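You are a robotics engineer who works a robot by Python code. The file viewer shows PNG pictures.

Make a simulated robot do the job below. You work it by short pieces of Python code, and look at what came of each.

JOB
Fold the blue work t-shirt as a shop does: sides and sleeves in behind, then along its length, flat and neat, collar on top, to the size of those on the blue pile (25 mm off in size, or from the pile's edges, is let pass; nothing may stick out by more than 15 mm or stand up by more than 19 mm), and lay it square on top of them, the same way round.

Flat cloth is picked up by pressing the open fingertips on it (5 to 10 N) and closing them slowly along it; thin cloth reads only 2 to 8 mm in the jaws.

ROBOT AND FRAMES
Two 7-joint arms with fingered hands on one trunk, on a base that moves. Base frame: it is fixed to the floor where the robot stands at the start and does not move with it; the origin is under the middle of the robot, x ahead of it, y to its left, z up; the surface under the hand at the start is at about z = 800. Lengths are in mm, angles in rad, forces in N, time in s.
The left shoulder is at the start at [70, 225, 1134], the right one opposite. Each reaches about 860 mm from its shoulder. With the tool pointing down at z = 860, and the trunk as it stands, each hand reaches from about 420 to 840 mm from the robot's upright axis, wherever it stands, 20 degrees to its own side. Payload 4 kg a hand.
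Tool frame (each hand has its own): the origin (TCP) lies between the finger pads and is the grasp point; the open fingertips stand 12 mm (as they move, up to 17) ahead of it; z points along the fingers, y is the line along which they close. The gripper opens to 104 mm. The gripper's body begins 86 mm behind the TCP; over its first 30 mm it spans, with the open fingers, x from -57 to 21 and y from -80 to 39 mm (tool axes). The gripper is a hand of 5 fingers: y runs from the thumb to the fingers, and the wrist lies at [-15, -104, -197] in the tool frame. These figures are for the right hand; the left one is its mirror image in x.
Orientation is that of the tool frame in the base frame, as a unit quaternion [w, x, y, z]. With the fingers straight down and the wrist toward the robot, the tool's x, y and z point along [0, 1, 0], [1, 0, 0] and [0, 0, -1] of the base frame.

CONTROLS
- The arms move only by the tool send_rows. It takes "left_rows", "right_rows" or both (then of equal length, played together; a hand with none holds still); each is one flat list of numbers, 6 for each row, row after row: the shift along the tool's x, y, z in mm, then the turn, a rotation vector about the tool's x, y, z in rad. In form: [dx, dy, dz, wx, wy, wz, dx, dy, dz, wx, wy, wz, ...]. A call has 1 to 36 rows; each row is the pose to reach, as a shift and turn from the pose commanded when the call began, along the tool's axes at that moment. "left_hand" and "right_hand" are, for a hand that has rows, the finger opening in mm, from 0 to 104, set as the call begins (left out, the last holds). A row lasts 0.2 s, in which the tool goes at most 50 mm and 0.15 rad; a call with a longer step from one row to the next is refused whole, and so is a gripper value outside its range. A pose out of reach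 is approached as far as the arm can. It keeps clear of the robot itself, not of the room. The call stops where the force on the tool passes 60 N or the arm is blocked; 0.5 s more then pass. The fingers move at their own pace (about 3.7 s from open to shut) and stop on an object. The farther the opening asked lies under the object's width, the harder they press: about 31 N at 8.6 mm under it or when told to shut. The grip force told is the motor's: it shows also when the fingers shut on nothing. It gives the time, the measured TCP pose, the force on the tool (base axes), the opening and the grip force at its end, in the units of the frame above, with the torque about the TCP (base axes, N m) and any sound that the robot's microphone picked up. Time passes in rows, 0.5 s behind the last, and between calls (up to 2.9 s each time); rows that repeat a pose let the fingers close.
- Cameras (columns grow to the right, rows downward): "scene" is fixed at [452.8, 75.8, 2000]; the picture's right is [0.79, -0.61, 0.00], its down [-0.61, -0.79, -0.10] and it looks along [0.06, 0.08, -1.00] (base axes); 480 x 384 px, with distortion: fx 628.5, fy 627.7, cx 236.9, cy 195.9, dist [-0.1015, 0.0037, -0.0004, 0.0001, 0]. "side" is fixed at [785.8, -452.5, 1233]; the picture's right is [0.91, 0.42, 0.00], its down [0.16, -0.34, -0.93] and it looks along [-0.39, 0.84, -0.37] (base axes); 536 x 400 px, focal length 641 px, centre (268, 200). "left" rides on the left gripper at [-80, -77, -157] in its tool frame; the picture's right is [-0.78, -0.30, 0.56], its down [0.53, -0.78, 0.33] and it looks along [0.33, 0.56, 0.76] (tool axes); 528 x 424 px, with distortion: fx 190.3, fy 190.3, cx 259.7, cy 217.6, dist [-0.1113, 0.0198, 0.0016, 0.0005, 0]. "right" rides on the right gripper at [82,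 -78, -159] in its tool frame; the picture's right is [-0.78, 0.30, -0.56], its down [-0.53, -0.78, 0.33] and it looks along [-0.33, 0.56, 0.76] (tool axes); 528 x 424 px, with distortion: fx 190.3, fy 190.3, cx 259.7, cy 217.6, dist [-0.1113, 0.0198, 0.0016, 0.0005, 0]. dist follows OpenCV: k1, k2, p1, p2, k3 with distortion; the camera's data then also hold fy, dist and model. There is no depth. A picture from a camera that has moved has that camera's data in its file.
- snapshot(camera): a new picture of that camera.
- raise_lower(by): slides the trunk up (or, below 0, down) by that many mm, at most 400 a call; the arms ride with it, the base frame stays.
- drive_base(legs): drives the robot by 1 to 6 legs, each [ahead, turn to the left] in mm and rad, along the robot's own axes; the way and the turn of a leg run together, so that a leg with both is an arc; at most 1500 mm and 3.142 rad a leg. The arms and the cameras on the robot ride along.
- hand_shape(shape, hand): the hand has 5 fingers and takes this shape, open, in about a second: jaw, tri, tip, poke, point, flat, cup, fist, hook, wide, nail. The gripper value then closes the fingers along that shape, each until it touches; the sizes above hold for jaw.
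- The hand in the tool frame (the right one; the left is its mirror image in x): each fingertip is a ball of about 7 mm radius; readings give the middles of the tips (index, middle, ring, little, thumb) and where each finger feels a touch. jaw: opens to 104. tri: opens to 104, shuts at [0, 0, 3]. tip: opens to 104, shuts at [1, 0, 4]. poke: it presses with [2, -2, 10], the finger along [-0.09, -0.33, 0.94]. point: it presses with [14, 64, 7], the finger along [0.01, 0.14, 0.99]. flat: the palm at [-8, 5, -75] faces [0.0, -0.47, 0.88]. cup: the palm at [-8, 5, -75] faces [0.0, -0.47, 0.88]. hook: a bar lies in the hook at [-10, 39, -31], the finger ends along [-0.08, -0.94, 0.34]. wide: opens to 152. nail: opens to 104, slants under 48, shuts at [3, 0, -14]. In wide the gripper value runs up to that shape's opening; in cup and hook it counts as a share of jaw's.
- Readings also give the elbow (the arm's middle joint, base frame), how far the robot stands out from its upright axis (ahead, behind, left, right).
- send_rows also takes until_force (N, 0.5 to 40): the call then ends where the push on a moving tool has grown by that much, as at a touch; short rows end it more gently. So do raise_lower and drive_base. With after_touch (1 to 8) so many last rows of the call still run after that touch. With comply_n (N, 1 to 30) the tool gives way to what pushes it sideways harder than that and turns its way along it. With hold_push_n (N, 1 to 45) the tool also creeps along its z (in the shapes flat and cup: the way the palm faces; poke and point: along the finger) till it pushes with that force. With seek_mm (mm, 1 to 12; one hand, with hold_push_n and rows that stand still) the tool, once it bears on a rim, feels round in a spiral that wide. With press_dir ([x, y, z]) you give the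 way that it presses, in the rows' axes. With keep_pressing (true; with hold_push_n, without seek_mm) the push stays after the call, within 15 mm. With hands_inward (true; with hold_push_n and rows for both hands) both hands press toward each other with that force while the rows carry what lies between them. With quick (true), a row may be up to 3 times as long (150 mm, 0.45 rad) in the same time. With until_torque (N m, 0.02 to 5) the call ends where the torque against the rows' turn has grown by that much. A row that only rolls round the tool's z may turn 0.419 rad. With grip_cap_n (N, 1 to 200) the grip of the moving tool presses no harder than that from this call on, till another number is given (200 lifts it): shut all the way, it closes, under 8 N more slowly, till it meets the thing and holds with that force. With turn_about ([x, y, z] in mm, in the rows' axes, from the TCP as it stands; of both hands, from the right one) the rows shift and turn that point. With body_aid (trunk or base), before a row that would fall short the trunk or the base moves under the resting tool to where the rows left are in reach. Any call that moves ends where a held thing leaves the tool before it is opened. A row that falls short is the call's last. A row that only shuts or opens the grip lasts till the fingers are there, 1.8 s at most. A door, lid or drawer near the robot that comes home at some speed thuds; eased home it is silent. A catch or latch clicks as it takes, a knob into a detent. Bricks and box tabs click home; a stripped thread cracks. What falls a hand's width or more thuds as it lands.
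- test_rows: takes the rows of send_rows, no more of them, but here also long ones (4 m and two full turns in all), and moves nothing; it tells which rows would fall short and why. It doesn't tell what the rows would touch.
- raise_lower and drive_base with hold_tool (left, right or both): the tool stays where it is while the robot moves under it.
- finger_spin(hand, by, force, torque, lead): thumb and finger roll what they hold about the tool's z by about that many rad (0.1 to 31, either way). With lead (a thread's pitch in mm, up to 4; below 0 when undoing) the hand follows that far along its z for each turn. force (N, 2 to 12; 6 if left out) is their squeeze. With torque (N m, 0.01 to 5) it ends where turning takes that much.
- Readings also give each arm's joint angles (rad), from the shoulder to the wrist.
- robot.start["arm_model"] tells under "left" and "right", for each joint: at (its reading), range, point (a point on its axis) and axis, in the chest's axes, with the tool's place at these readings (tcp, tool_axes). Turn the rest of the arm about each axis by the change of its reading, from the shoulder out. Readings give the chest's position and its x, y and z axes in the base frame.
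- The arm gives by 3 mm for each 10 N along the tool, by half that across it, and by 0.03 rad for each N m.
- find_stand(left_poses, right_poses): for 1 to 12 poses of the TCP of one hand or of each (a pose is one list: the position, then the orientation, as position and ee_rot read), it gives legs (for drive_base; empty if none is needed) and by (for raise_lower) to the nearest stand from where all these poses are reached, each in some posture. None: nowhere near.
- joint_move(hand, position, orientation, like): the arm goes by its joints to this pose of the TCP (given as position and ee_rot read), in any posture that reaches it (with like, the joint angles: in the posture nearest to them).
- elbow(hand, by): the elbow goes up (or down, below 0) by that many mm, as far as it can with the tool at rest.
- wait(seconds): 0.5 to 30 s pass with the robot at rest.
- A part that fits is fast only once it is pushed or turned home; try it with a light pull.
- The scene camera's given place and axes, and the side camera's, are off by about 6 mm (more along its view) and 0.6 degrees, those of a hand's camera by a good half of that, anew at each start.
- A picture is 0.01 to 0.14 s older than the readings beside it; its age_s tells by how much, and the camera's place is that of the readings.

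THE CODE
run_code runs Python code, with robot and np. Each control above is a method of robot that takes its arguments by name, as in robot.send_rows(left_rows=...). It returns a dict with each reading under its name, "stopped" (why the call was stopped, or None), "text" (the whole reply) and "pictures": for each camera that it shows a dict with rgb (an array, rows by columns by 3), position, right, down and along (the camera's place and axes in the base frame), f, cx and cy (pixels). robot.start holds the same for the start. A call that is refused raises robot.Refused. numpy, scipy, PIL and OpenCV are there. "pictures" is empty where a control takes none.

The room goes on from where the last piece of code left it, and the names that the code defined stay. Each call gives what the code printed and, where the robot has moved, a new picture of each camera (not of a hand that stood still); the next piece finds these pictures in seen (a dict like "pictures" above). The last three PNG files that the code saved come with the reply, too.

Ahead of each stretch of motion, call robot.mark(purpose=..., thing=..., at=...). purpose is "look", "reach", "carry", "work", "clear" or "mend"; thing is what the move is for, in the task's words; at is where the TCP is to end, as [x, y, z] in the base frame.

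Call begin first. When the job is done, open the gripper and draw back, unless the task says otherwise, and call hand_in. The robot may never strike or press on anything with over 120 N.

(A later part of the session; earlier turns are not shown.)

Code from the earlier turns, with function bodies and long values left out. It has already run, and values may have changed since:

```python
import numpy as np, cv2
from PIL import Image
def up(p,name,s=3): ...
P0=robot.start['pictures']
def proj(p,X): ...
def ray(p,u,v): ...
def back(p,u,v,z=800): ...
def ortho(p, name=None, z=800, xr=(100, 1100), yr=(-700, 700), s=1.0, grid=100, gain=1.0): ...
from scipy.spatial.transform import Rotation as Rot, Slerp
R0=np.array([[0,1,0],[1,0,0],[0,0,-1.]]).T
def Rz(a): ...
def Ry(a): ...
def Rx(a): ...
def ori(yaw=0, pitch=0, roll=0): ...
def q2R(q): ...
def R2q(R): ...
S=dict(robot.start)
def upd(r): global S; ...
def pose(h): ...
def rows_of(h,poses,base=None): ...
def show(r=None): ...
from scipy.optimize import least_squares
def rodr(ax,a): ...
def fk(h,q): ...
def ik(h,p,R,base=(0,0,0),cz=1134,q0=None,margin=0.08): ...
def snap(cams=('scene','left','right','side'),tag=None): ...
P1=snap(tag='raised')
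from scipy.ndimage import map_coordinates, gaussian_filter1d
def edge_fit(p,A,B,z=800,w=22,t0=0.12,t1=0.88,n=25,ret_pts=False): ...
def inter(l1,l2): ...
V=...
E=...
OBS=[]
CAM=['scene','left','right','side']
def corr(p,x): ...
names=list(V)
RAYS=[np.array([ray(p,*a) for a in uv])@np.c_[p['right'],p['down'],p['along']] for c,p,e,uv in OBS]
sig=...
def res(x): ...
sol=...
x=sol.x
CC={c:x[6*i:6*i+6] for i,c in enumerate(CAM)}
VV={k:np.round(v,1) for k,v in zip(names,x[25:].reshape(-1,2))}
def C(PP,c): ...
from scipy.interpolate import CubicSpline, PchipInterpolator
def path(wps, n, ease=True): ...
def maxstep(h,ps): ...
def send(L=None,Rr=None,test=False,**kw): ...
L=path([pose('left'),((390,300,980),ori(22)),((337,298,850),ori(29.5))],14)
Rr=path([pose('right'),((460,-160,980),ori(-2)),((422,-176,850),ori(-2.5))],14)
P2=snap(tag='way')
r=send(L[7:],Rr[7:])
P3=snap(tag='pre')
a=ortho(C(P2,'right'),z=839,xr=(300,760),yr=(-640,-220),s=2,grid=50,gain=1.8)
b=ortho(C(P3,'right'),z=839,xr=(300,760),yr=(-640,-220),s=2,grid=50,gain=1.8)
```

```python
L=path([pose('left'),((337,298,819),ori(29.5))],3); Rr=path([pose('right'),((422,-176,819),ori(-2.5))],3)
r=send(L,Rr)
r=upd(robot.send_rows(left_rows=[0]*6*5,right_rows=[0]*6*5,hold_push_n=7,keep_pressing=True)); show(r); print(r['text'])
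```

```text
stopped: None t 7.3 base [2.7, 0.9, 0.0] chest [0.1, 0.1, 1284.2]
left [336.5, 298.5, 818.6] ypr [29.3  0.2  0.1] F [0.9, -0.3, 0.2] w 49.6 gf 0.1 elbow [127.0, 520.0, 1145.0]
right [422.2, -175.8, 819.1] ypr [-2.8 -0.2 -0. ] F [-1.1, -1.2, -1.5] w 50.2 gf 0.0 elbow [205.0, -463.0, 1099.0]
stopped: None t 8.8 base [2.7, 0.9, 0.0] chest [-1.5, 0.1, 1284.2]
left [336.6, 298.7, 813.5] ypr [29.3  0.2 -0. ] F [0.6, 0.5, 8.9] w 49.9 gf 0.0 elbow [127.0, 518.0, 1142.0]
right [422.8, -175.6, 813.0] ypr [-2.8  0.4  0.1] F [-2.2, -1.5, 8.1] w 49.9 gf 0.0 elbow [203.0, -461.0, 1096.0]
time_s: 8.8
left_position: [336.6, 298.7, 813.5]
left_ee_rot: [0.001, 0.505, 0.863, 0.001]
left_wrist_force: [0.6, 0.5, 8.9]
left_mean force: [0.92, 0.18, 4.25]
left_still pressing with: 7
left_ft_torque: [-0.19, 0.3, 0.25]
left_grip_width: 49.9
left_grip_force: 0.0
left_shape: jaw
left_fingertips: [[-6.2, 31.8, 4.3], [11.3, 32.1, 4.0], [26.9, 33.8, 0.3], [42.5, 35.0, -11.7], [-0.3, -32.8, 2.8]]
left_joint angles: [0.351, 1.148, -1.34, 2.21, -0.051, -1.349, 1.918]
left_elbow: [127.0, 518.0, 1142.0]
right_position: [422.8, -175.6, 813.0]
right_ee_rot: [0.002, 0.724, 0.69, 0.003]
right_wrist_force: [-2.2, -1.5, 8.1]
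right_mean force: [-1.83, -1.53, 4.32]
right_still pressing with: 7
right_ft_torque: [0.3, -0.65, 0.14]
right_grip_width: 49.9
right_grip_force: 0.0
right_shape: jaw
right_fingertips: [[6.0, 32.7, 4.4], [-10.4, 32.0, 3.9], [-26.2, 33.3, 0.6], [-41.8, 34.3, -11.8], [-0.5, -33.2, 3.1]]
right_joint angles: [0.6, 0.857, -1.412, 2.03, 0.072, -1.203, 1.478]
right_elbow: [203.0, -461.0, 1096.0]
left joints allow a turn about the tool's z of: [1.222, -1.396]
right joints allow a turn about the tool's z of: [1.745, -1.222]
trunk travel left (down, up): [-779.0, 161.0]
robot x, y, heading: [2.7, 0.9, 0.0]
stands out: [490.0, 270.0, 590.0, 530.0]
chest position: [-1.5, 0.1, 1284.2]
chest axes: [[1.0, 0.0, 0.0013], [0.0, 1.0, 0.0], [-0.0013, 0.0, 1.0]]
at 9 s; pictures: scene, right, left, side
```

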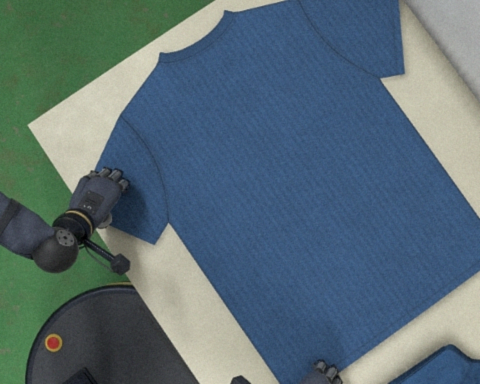

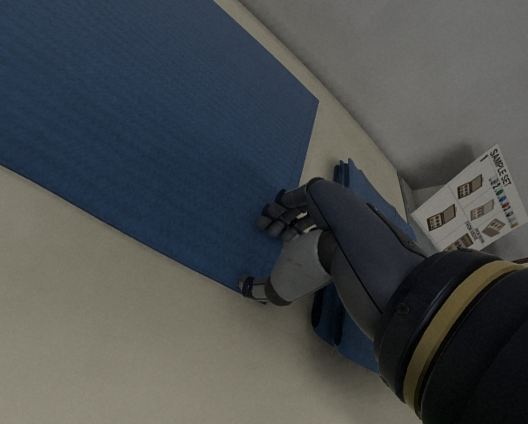

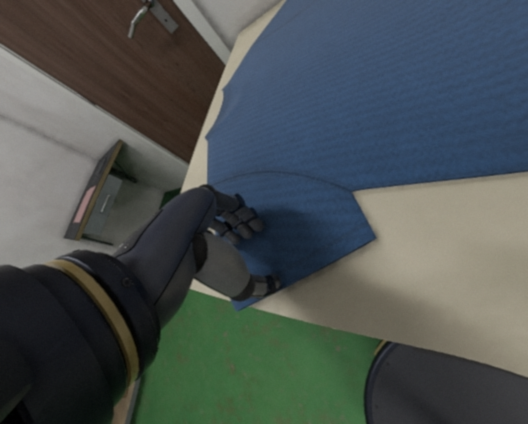

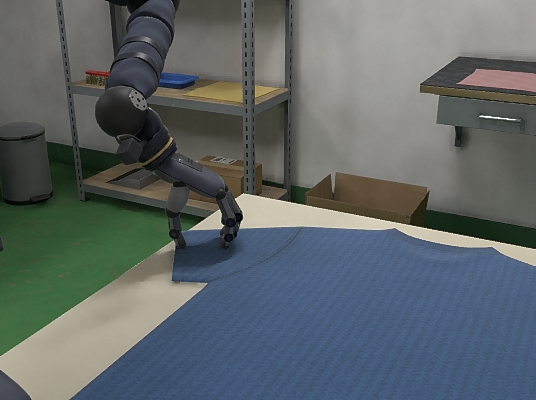

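```python
def crop(p,c,w,s=6,gain=1.0):
    u,v=int(c[0]),int(c[1]); im=Image.fromarray(np.clip(p['rgb']*float(gain),0,255).astype(np.uint8)).crop((u-w,v-w,u+w,v+w)); return np.array(im.resize((2*w*s,2*w*s),Image.LANCZOS))
def hands(PP,name='hands.png',w=70):
    Image.fromarray(np.hstack([crop(PP['left'],(265,260),w,5,1.3),crop(PP['right'],(255,260),w,5,2.0)])).save(name)
r=upd(robot.send_rows(left_rows=[0]*6*10,right_rows=[0]*6*10,left_hand=0,right_hand=0,hold_push_n=7)); show(r); print(r['text'])
P4=snap(tag='pinch'); hands(P4); up(P4['side'],'side.png'); ortho(C(P4,'scene'),'o1.png',z=803,xr=(200,1100),yr=(-400,600),s=1.3);
```

```text
stopped: None t 13.4 base [2.7, 0.9, 0.0] chest [-1.3, 0.1, 1284.2]
left [336.5, 298.4, 814.0] ypr [29.3  0.4 -0. ] F [-0.2, -0.6, 7.2] w 0.0 gf 30.6 elbow [127.0, 518.0, 1142.0]
right [422.4, -175.0, 813.5] ypr [-2.8  0.2  0.2] F [-1.3, -2.0, 6.9] w 0.0 gf 30.8 elbow [203.0, -461.0, 1096.0]
time_s: 13.4
left_position: [336.5, 298.4, 814.0]
left_ee_rot: [0.002, 0.505, 0.863, 0.003]
left_wrist_force: [-0.2, -0.6, 7.2]
left_mean force: [-0.15, -0.38, 7.04]
left_ft_torque: [0.2, 0.07, 0.2]
left_grip_width: 0.0
left_grip_force: 30.6
left_shape: jaw
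left_fingertips: [[-6.1, 5.2, 5.5], [7.8, 4.3, 4.7], [26.3, -0.4, 1.2], [43.2, 1.3, -12.0], [-0.3, -9.2, 4.3]]
left_joint angles: [0.349, 1.148, -1.339, 2.211, -0.054, -1.353, 1.92]
left_elbow: [127.0, 518.0, 1142.0]
right_position: [422.4, -175.0, 813.5]
right_ee_rot: [0.0, 0.724, 0.69, 0.002]
right_wrist_force: [-1.3, -2.0, 6.9]
right_mean force: [-1.32, -1.94, 6.82]
right_ft_torque: [0.49, -0.27, 0.25]
right_grip_width: 0.0
right_grip_force: 30.8
right_shape: jaw
right_fingertips: [[6.0, 4.7, 5.4], [-9.8, 3.8, 2.6], [-27.5, 0.3, 0.9], [-43.6, 1.6, -12.0], [0.1, -7.1, 2.6]]
right_joint angles: [0.602, 0.857, -1.41, 2.032, 0.077, -1.204, 1.477]
right_elbow: [203.0, -461.0, 1096.0]
left joints allow a turn about the tool's z of: [1.222, -1.396]
right joints allow a turn about the tool's z of: [1.745, -1.222]
trunk travel left (down, up): [-779.0, 161.0]
robot x, y, heading: [2.7, 0.9, 0.0]
stands out: [470.0, 270.0, 590.0, 530.0]
chest position: [-1.3, 0.1, 1284.2]
chest axes: [[1.0, 0.0, 0.0012], [0.0, 1.0, 0.0], [-0.0012, 0.0, 1.0]]
at 15 s; pictures: scene, right, left, side, hands.png, side.png, o1.png
```

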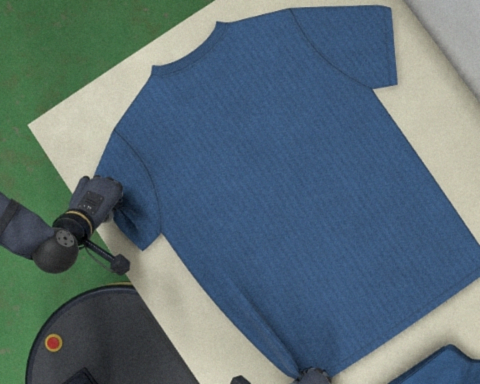

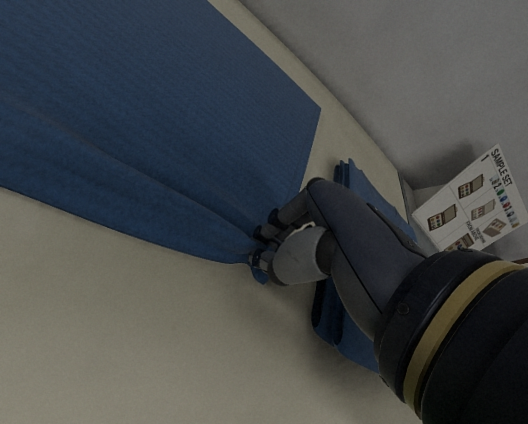

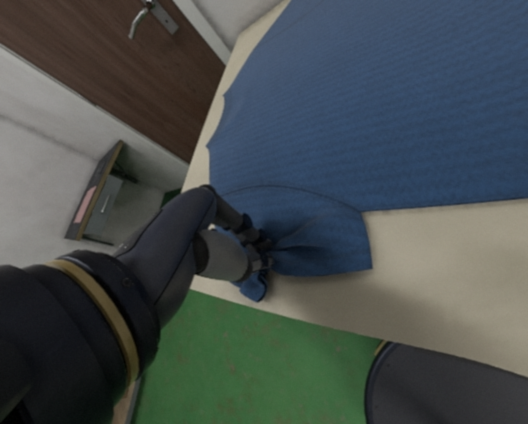

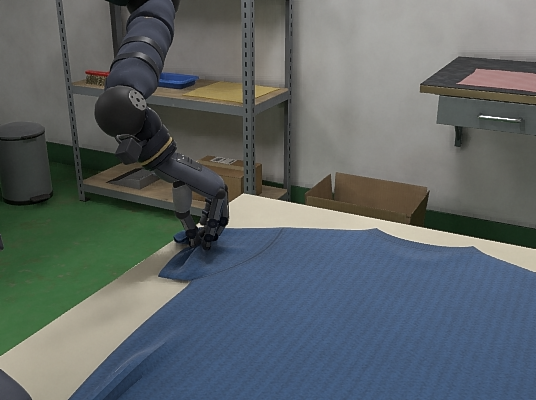

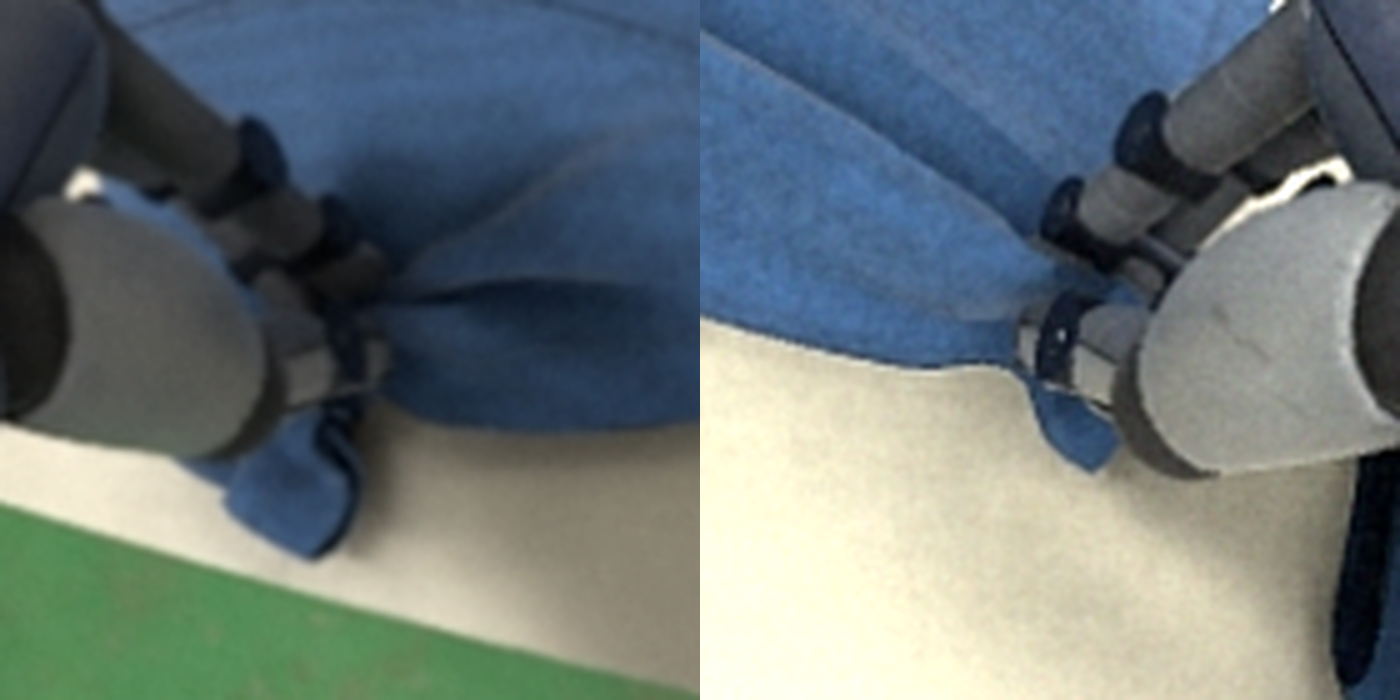

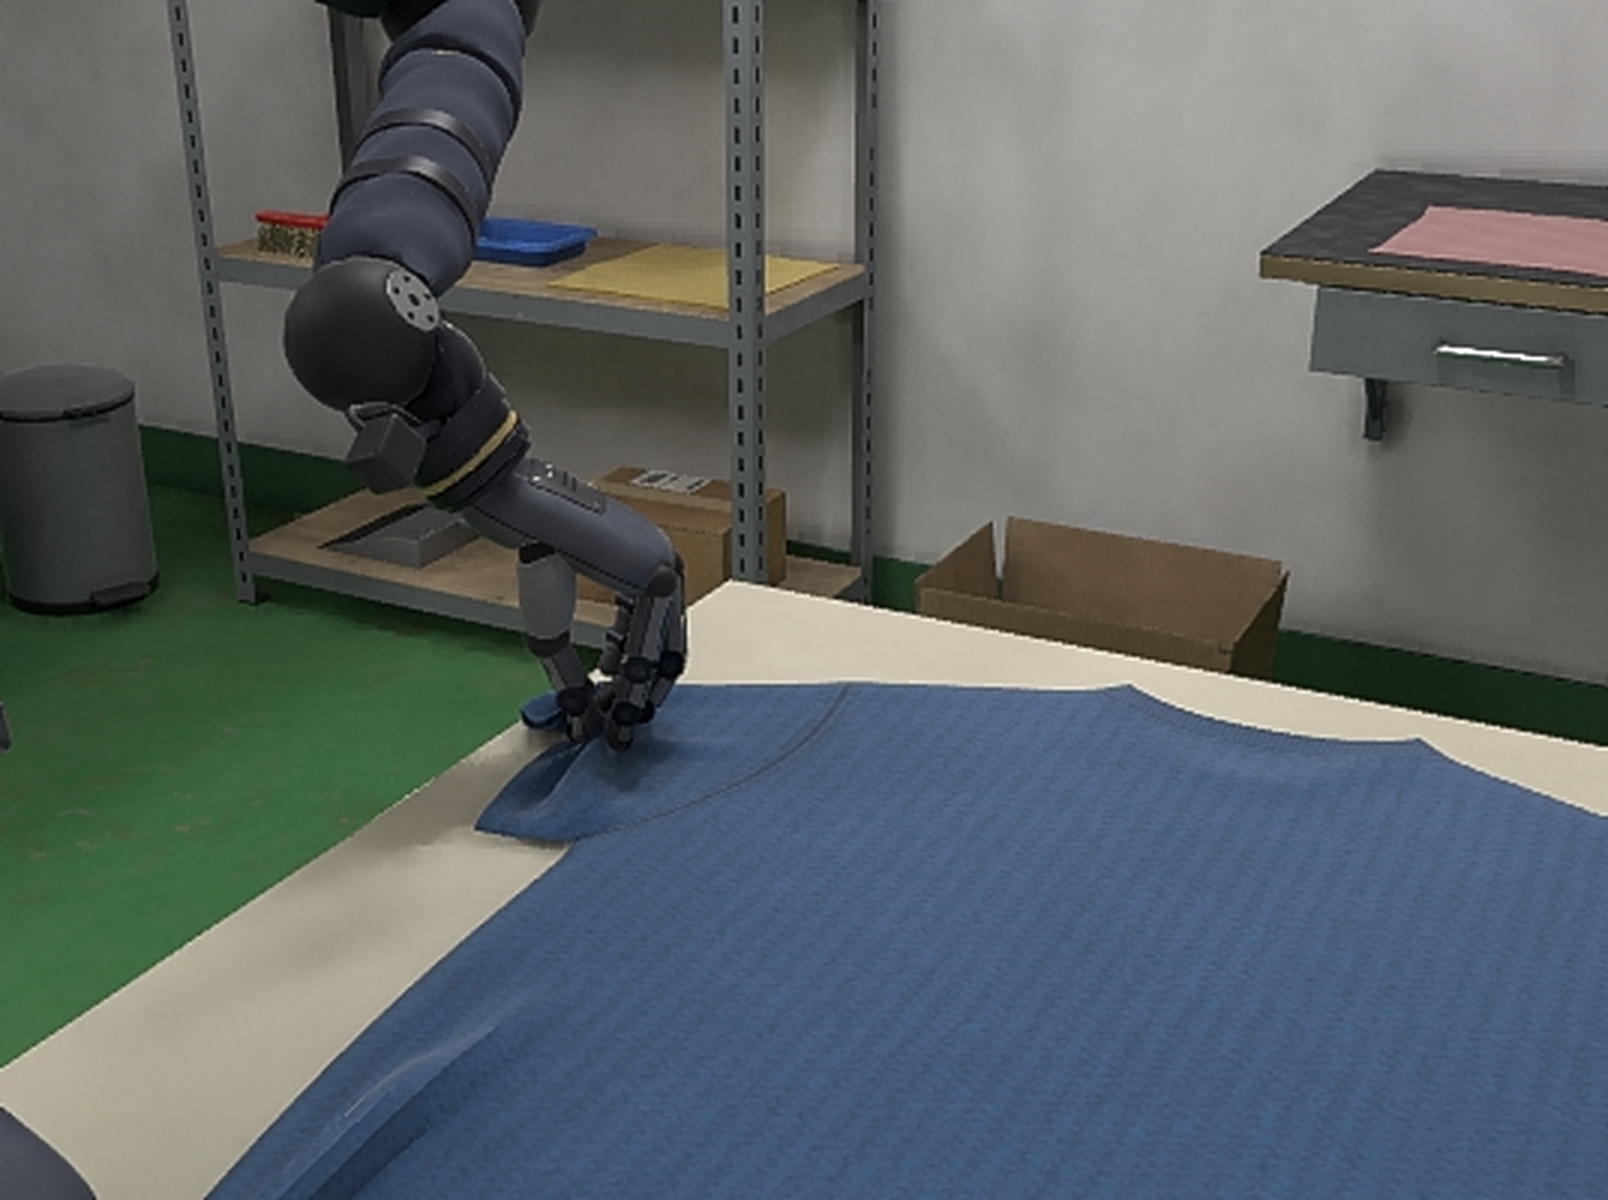

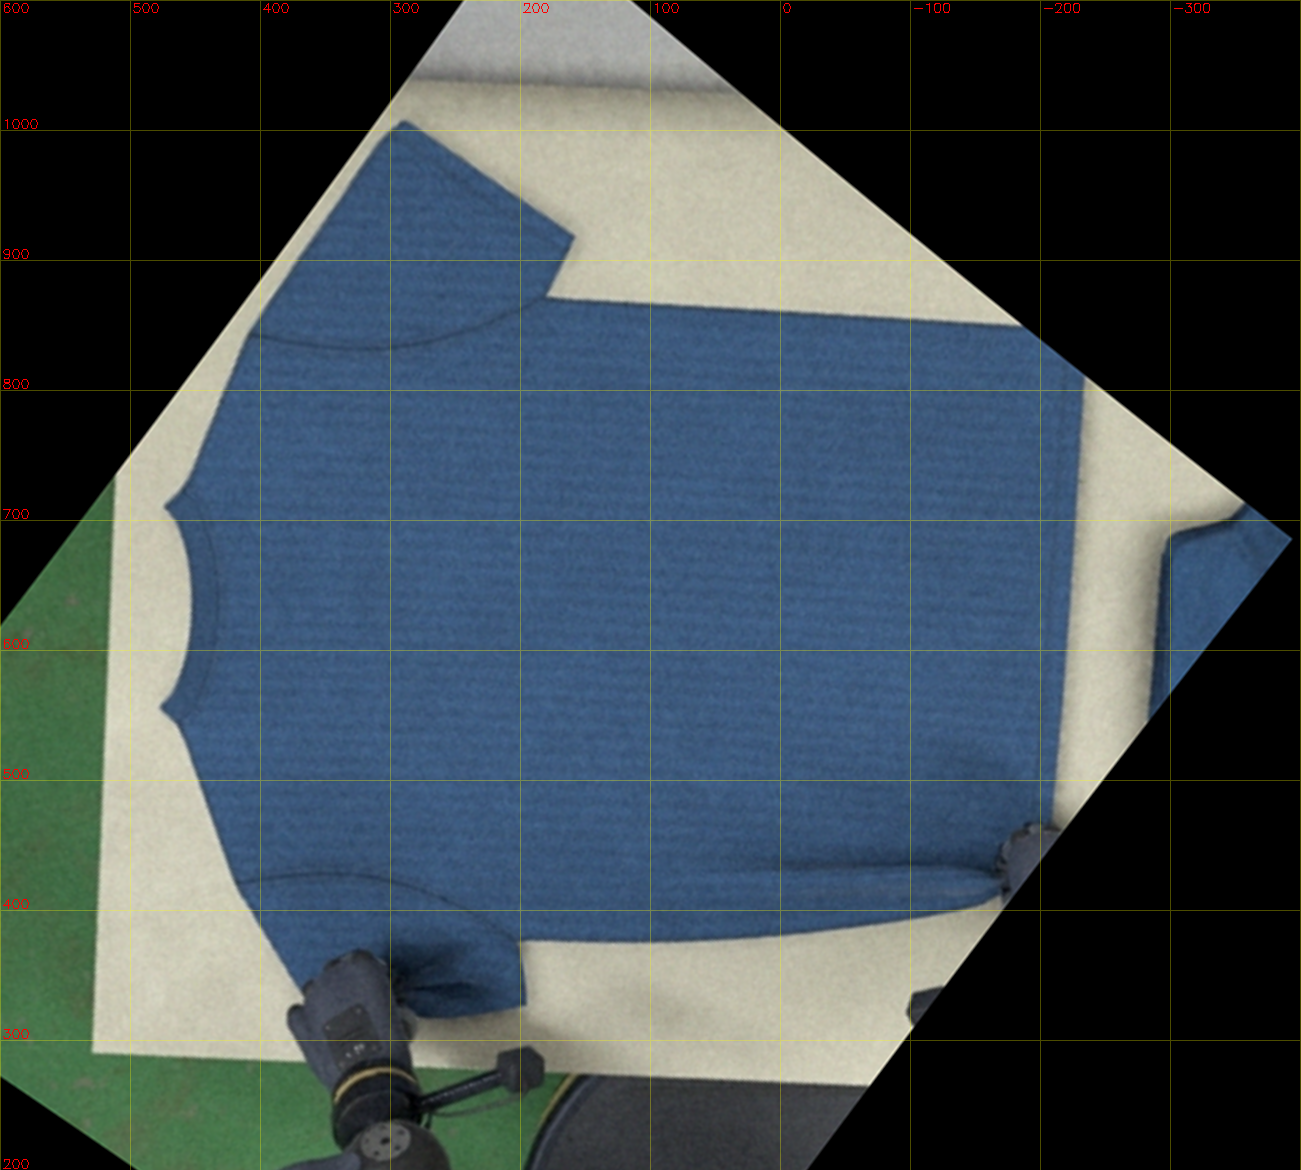

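```python
def oriw(yaw,pw): # yaw about the upright, then a pitch about the world's y (fold axis); pw>0: fingers point to +x
    return Ry(-pw)@Rz(yaw)@R0
for pw in (0,-15,-25):
    L=path([pose('left'),((322,299,835),oriw(29,pw*0.2)),((196,305,855),oriw(20,pw))],10)
    Rr=path([pose('right'),((408,-174,832),oriw(-2.8,pw*0.2)),((282,-168,845),oriw(-2.8,pw))],10)
    t=robot.test_rows(left_rows=rows_of('left',L),right_rows=rows_of('right',Rr)); print(pw,t['text'].split('\n')[0][:300])
    print(np.round(ik('left',*L[-1],cz=1284,q0=S['left_joint angles'])[0],2),np.round(ik('right',*Rr[-1],cz=1284,q0=S['right_joint angles'])[0],2))
```

```text
0 every row is in reach
[ 0.92  1.3  -2.49  2.43 -0.54 -1.43  2.32] [ 0.38  0.96 -1.53  2.4  -0.23 -1.48  1.62]
-15 left hand would fall short: row 10 (row 10: joint 4 at its end (1 is at the shoulder); short by 5.0 mm and 0.0 rad; the last pose is in reach with the trunk moved by 50.0 mm; with body_aid the robot looks for a place from which the rows are in reach)
[ 1.2   1.32 -2.49  2.43  0.   -1.22  2.06] [ 0.53  0.95 -1.46  2.37  0.24 -1.47  1.51]
-25 every row is in reach
[ 1.36  1.29 -2.49  2.43  0.36 -1.2   1.89] [ 0.61  0.92 -1.42  2.3   0.52 -1.47  1.43]
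at 19 s; pictures: scene, side
```

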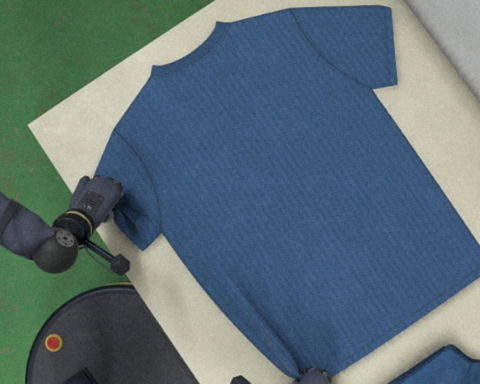

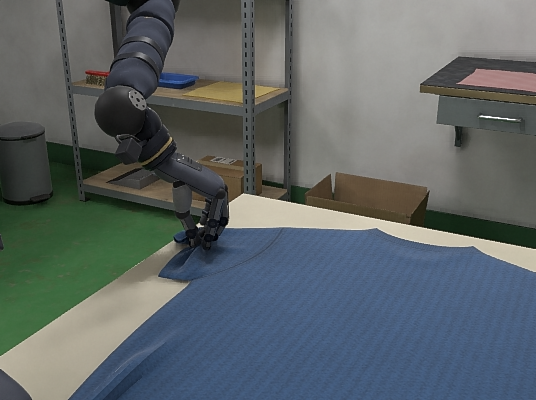

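```python
L=path([pose('left'),((322,299,832),ori(28)),((206,306,838),ori(22))],11)
Rr=path([pose('right'),((408,-174,830),ori(-2.8)),((292,-170,834),ori(-2.8))],11)
t=robot.test_rows(left_rows=rows_of('left',L),right_rows=rows_of('right',Rr)); print(t['text'].split('\n')[0][:300])
if 'every row' in t['text']:
    robot.mark(purpose='work',thing='blue work t-shirt: draw it near and fold the near side in',at=[206,306,838])
    r=send(L,Rr)
    P5=snap(tag='drag'); hands(P5); up(P5['side'],'side.png',2); ortho(C(P5,'scene'),'o1.png',z=803,xr=(100,1000),yr=(-400,600),s=1.3);
```

```text
every row is in reach
stopped: None t 24.8 base [2.7, 0.9, 0.0] chest [-0.0, 0.2, 1284.5]
left [205.6, 305.7, 836.6] ypr [22.3 -0.4 -0. ] F [0.8, -1.8, -1.1] w 0.0 gf 31.3 elbow [77.0, 544.0, 1197.0]
right [292.1, -171.4, 830.2] ypr [-2.8 -0.2 -0. ] F [-1.1, -0.7, -0.7] w 0.0 gf 31.4 elbow [147.0, -482.0, 1092.0]
at 25 s; pictures: scene, right, left, side, hands.png, side.png, o1.png
```

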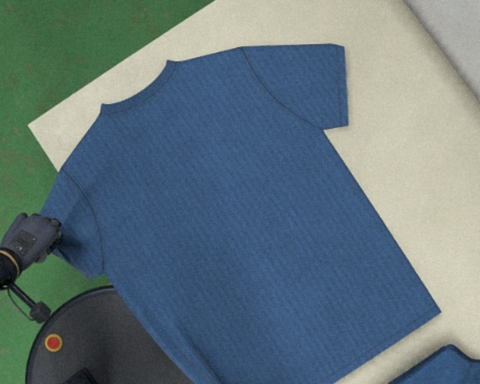

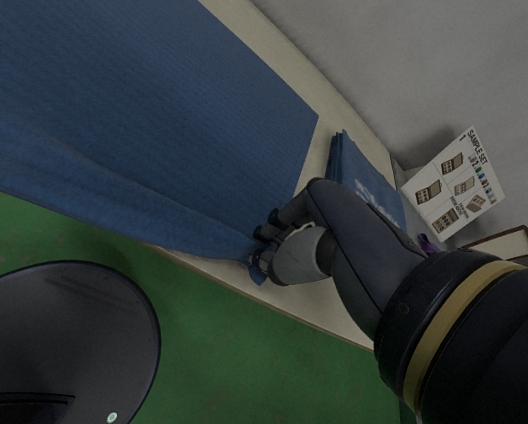

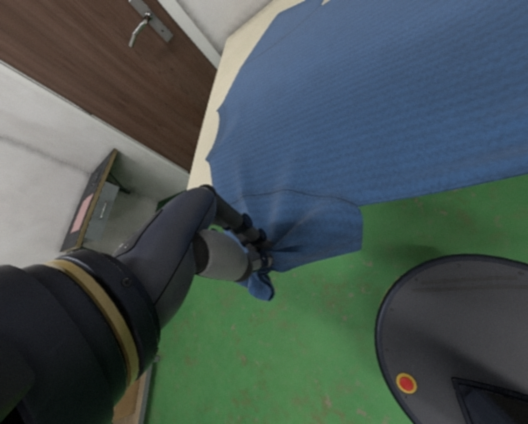

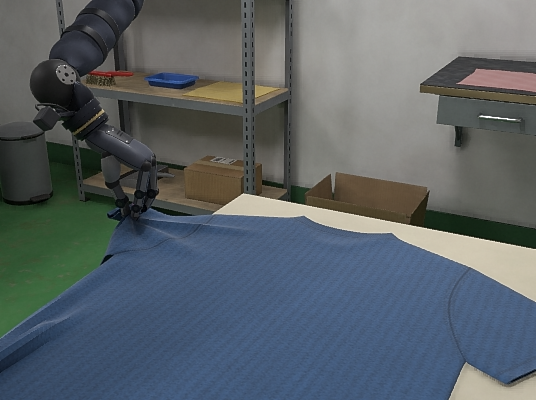

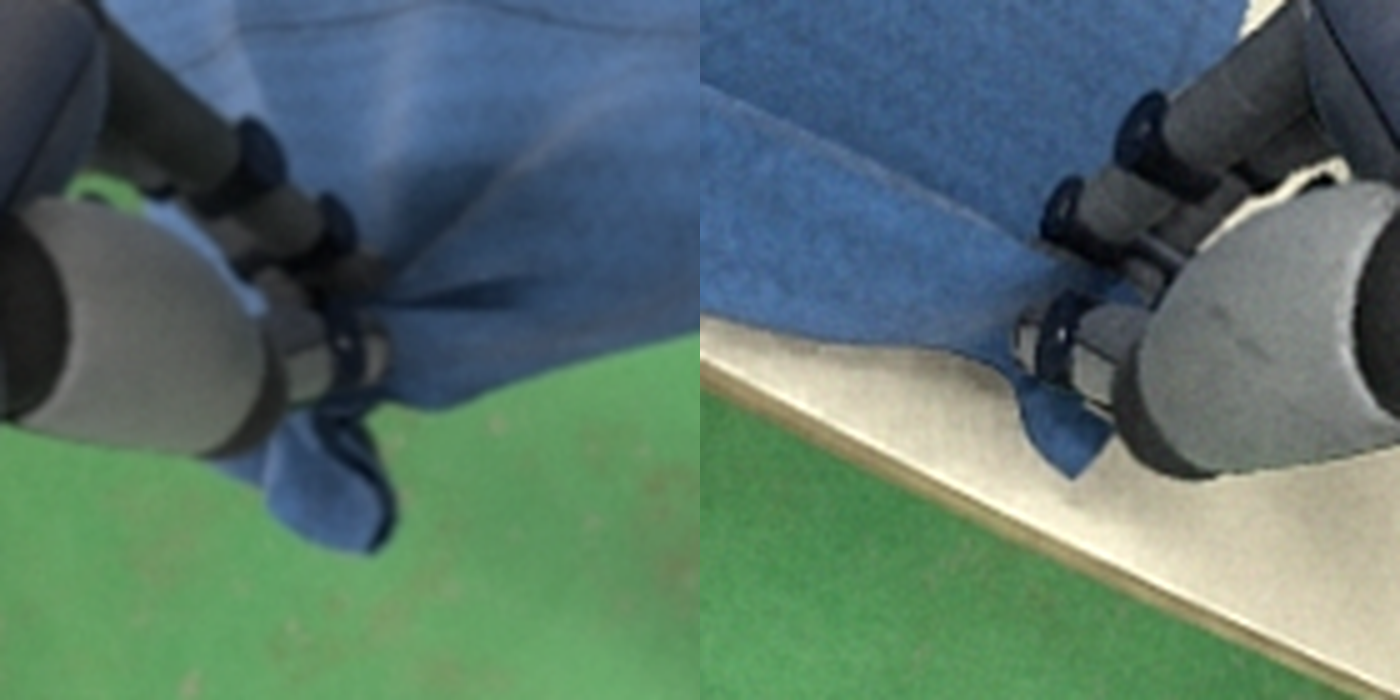

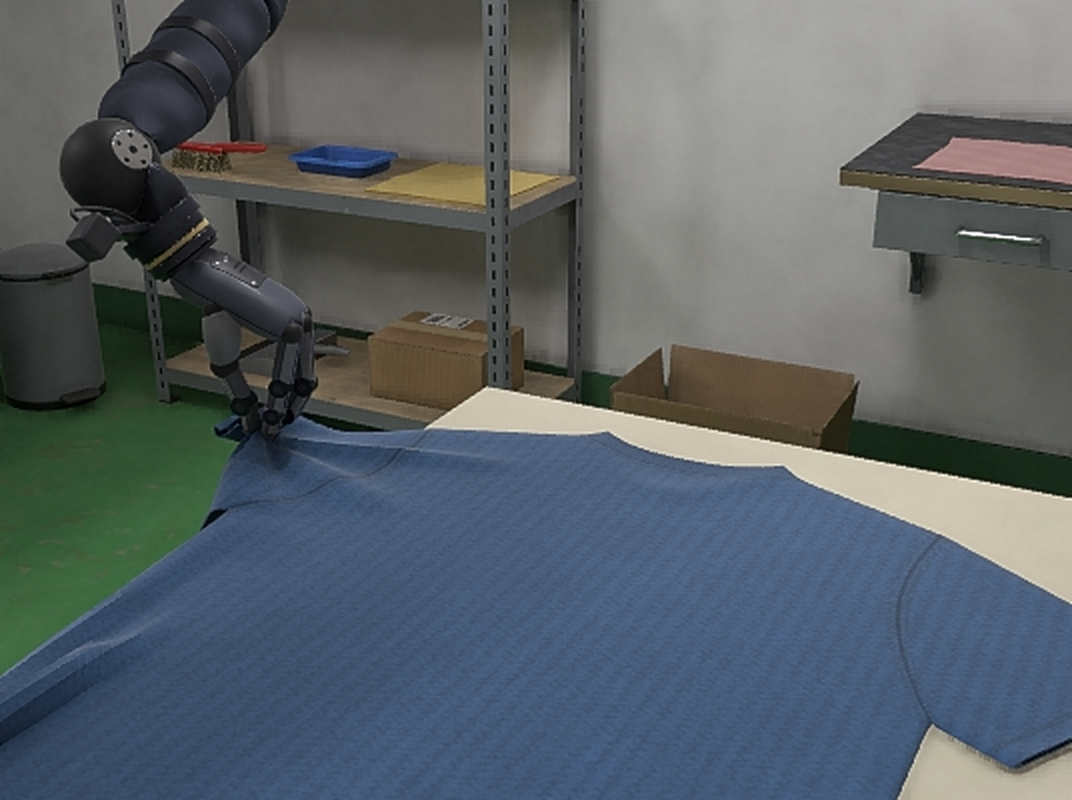

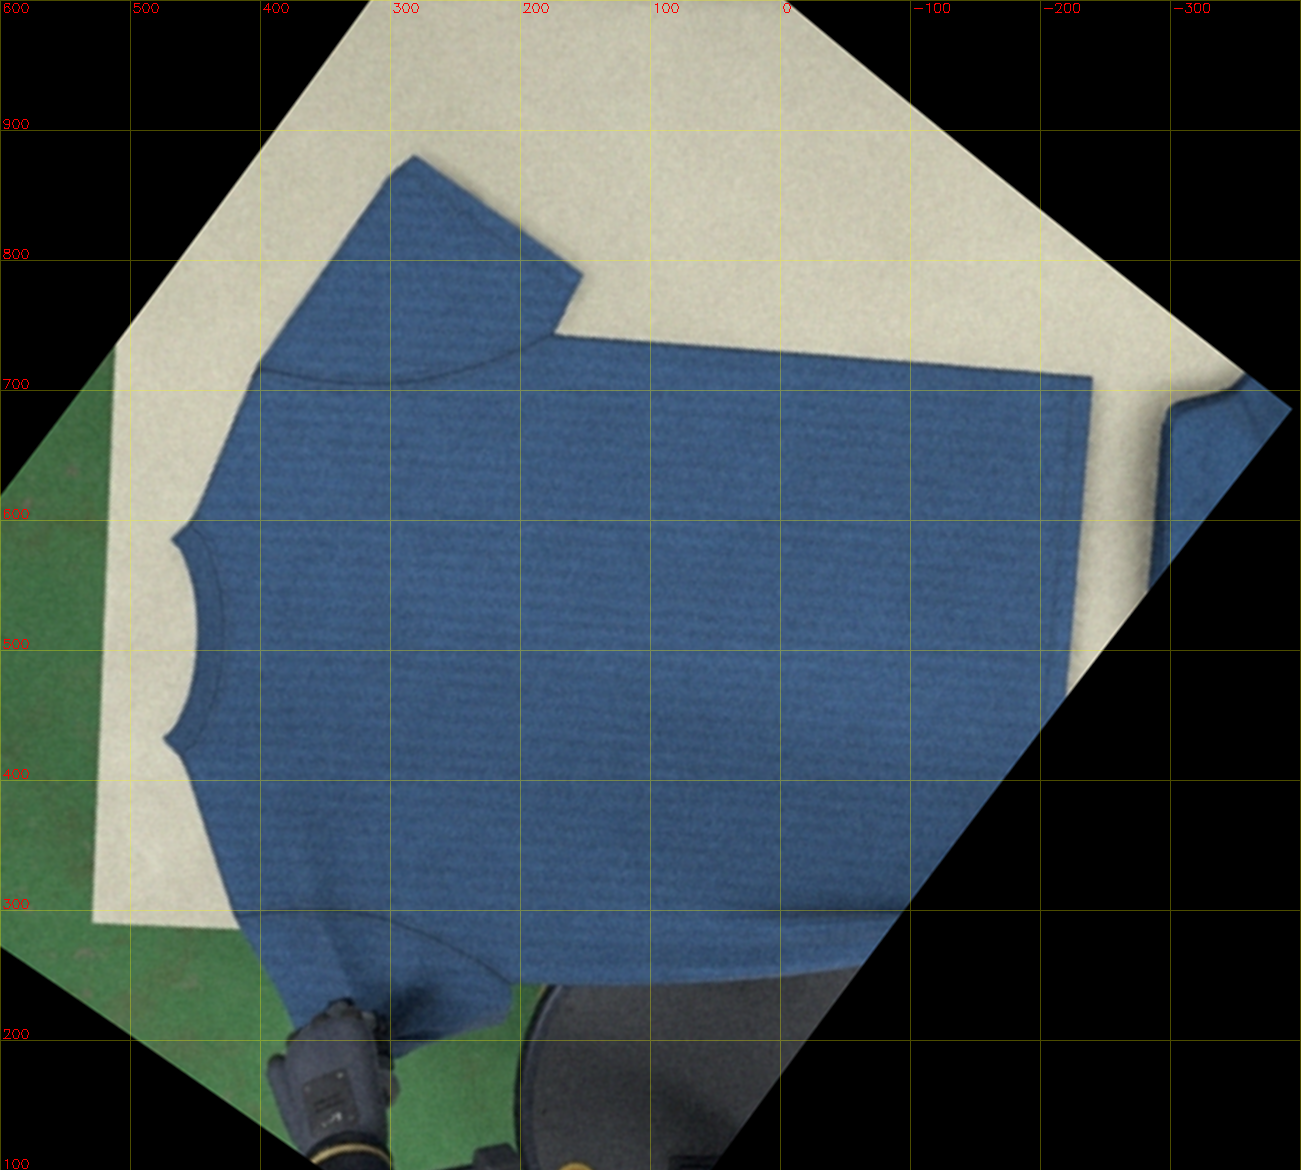

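```python
O=np.array([462.3,-220.4]); th=np.radians(4.3); uh=np.array([np.cos(th),-np.sin(th)]); vh=np.array([np.sin(th),np.cos(th)])
def W(u,v,z): return np.r_[O+u*uh+v*vh,z]
def UV(p): d=np.array(p[:2])-O; return np.round([d@uh,d@vh],1)
n=18; L=[];Rr=[]
ul,vl=UV(pose('left')[0]); ur,vr=UV(pose('right')[0]); print(ul,vl,ur,vr)
for i in range(1,n+1):
    t=i/n; t=0.5*t+0.5*t*t*(3-2*t); a=np.pi*t; s=(1-np.cos(a))/2
    L.append((W(ul+(14-ul)*s,vl+3*np.sin(a),837+(832-837)*s+118*np.sin(a)),oriw(22+(-32-22)*t,-22*t)))
    Rr.append((W(ur+(-80-ur)*s,vr-2*np.sin(a),831+(832-831)*s+48*np.sin(a)),oriw(-2.8-2*t,-25*t)))
t=robot.test_rows(left_rows=rows_of('left',L),right_rows=rows_of('right',Rr)); print(t['text'].split('\n')[0][:400],maxstep('left',L))
print([round(np.linalg.norm(a[0]-b[0])) for a,b in zip(L,Rr)])
if 'every row' in t['text']:
    r=send(L,Rr)
    P6=snap(tag='flip'); hands(P6); up(P6['side'],'side.png',3); ortho(C(P6,'scene'),'o1.png',z=803,xr=(100,1000),yr=(-400,600),s=1.3);
```

```text
-295.4 505.4 -173.4 36.1
left hand would fall short: row 2, 3, 4, 5, 6, 7, 8, 9, 10 (row 2: joint 4 at its end (1 is at the shoulder); short by 5.0 mm and 0.017 rad; another posture of the arm reaches the last pose; with body_aid the robot looks for a place from which the rows are in reach) (np.float64(33.6), 0.07)
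[485, 486, 486, 486, 485, 484, 482, 481, 480, 480, 479, 479, 480, 480, 480, 479, 479, 479]
at 25 s; pictures: scene, side
```

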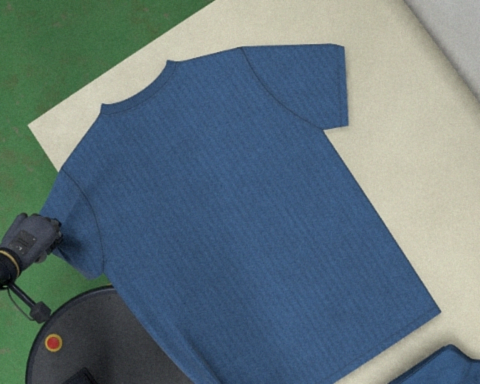

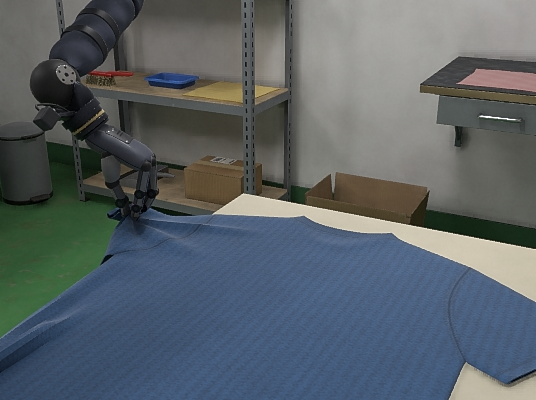

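```python
lw=[pose('left'),(W(-240,507,875),oriw(0,-4)),(W(-185,509,922),oriw(-15,-8)),(W(-125,509,950),oriw(-22,-12)),(W(-55,507,925),oriw(-28,-17)),(W(-8,505,875),oriw(-31,-21)),(W(14,505,832),oriw(-32,-22))]
rw=[pose('right'),(W(-166,35,850),oriw(-3,-3)),(W(-154,34,868),oriw(-3,-7)),(W(-135,33,879),oriw(-3.5,-12)),(W(-108,33,872),oriw(-4,-17)),(W(-90,33,853),oriw(-4.5,-22)),(W(-80,33,832),oriw(-4.5,-25))]
def path2(lw,rw,n,ease=True):
    def seg(w):
        P=np.array([a[0] for a in w],float); Rs=Rot.from_matrix(np.array([a[1] for a in w]))
        return P,Rs,np.maximum(np.linalg.norm(np.diff(P,axis=0),axis=1),200*(Rs[:-1].inv()*Rs[1:]).magnitude())+1e-6
    A=seg(lw);B=seg(rw); s=np.r_[0,np.cumsum(np.maximum(A[2],B[2]))]; s/=s[-1]
    t=np.arange(1,n+1)/n
    if ease: t=0.5*t+0.5*(t*t*(3-2*t))
    t=np.clip(t,0,1); out=[]
    for P,Rs,_ in (A,B):
        f=PchipInterpolator(s,P,axis=0); sl=Slerp(s,Rs); out.append([(f(a),sl(a).as_matrix()) for a in t])
    return out
def ok(L,Rr):
    a={}
    if L is not None: a['left_rows']=rows_of('left',L)
    if Rr is not None: a['right_rows']=rows_of('right',Rr)
    t=robot.test_rows(**a); tx=[l for l in t['text'].split('\n') if 'fingertips' not in l]
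    print(tx,[maxstep(h,x) for h,x in(('left',L),('right',Rr)) if x is not None]); return 'every row' in t['text']
L,Rr=path2(lw,rw,18)
print([round(np.linalg.norm(a[0]-b[0])) for a,b in zip(L,Rr)])
if ok(L,Rr):
    r=send(L,Rr)
    P6=snap(tag='flip'); hands(P6); up(P6['side'],'side.png',3); ortho(C(P6,'scene'),'o1.png',z=803,xr=(100,1000),yr=(-400,600),s=1.3);
```

```text
[483, 482, 480, 479, 478, 478, 479, 480, 481, 481, 481, 480, 480, 479, 480, 480, 481, 481]
['every row is in reach'] [(np.float64(29.0), 0.11), (np.float64(11.0), 0.038)]
stopped: None t 29.4 base [2.7, 0.9, 0.0] chest [-0.0, 0.2, 1284.4]
left [514.7, 280.9, 830.8] ypr [-34.5 -18.8 -11.9] F [0.3, -1.8, 1.1] w 0.0 gf 31.4 elbow [238.0, 462.0, 1126.0]
right [384.8, -181.0, 831.9] ypr [ -5.  -24.6  -2.2] F [-3.3, 1.1, 0.2] w 0.0 gf 30.9 elbow [225.0, -456.0, 1106.0]
at 30 s; pictures: scene, right, left, side, hands.png, side.png, o1.png
```

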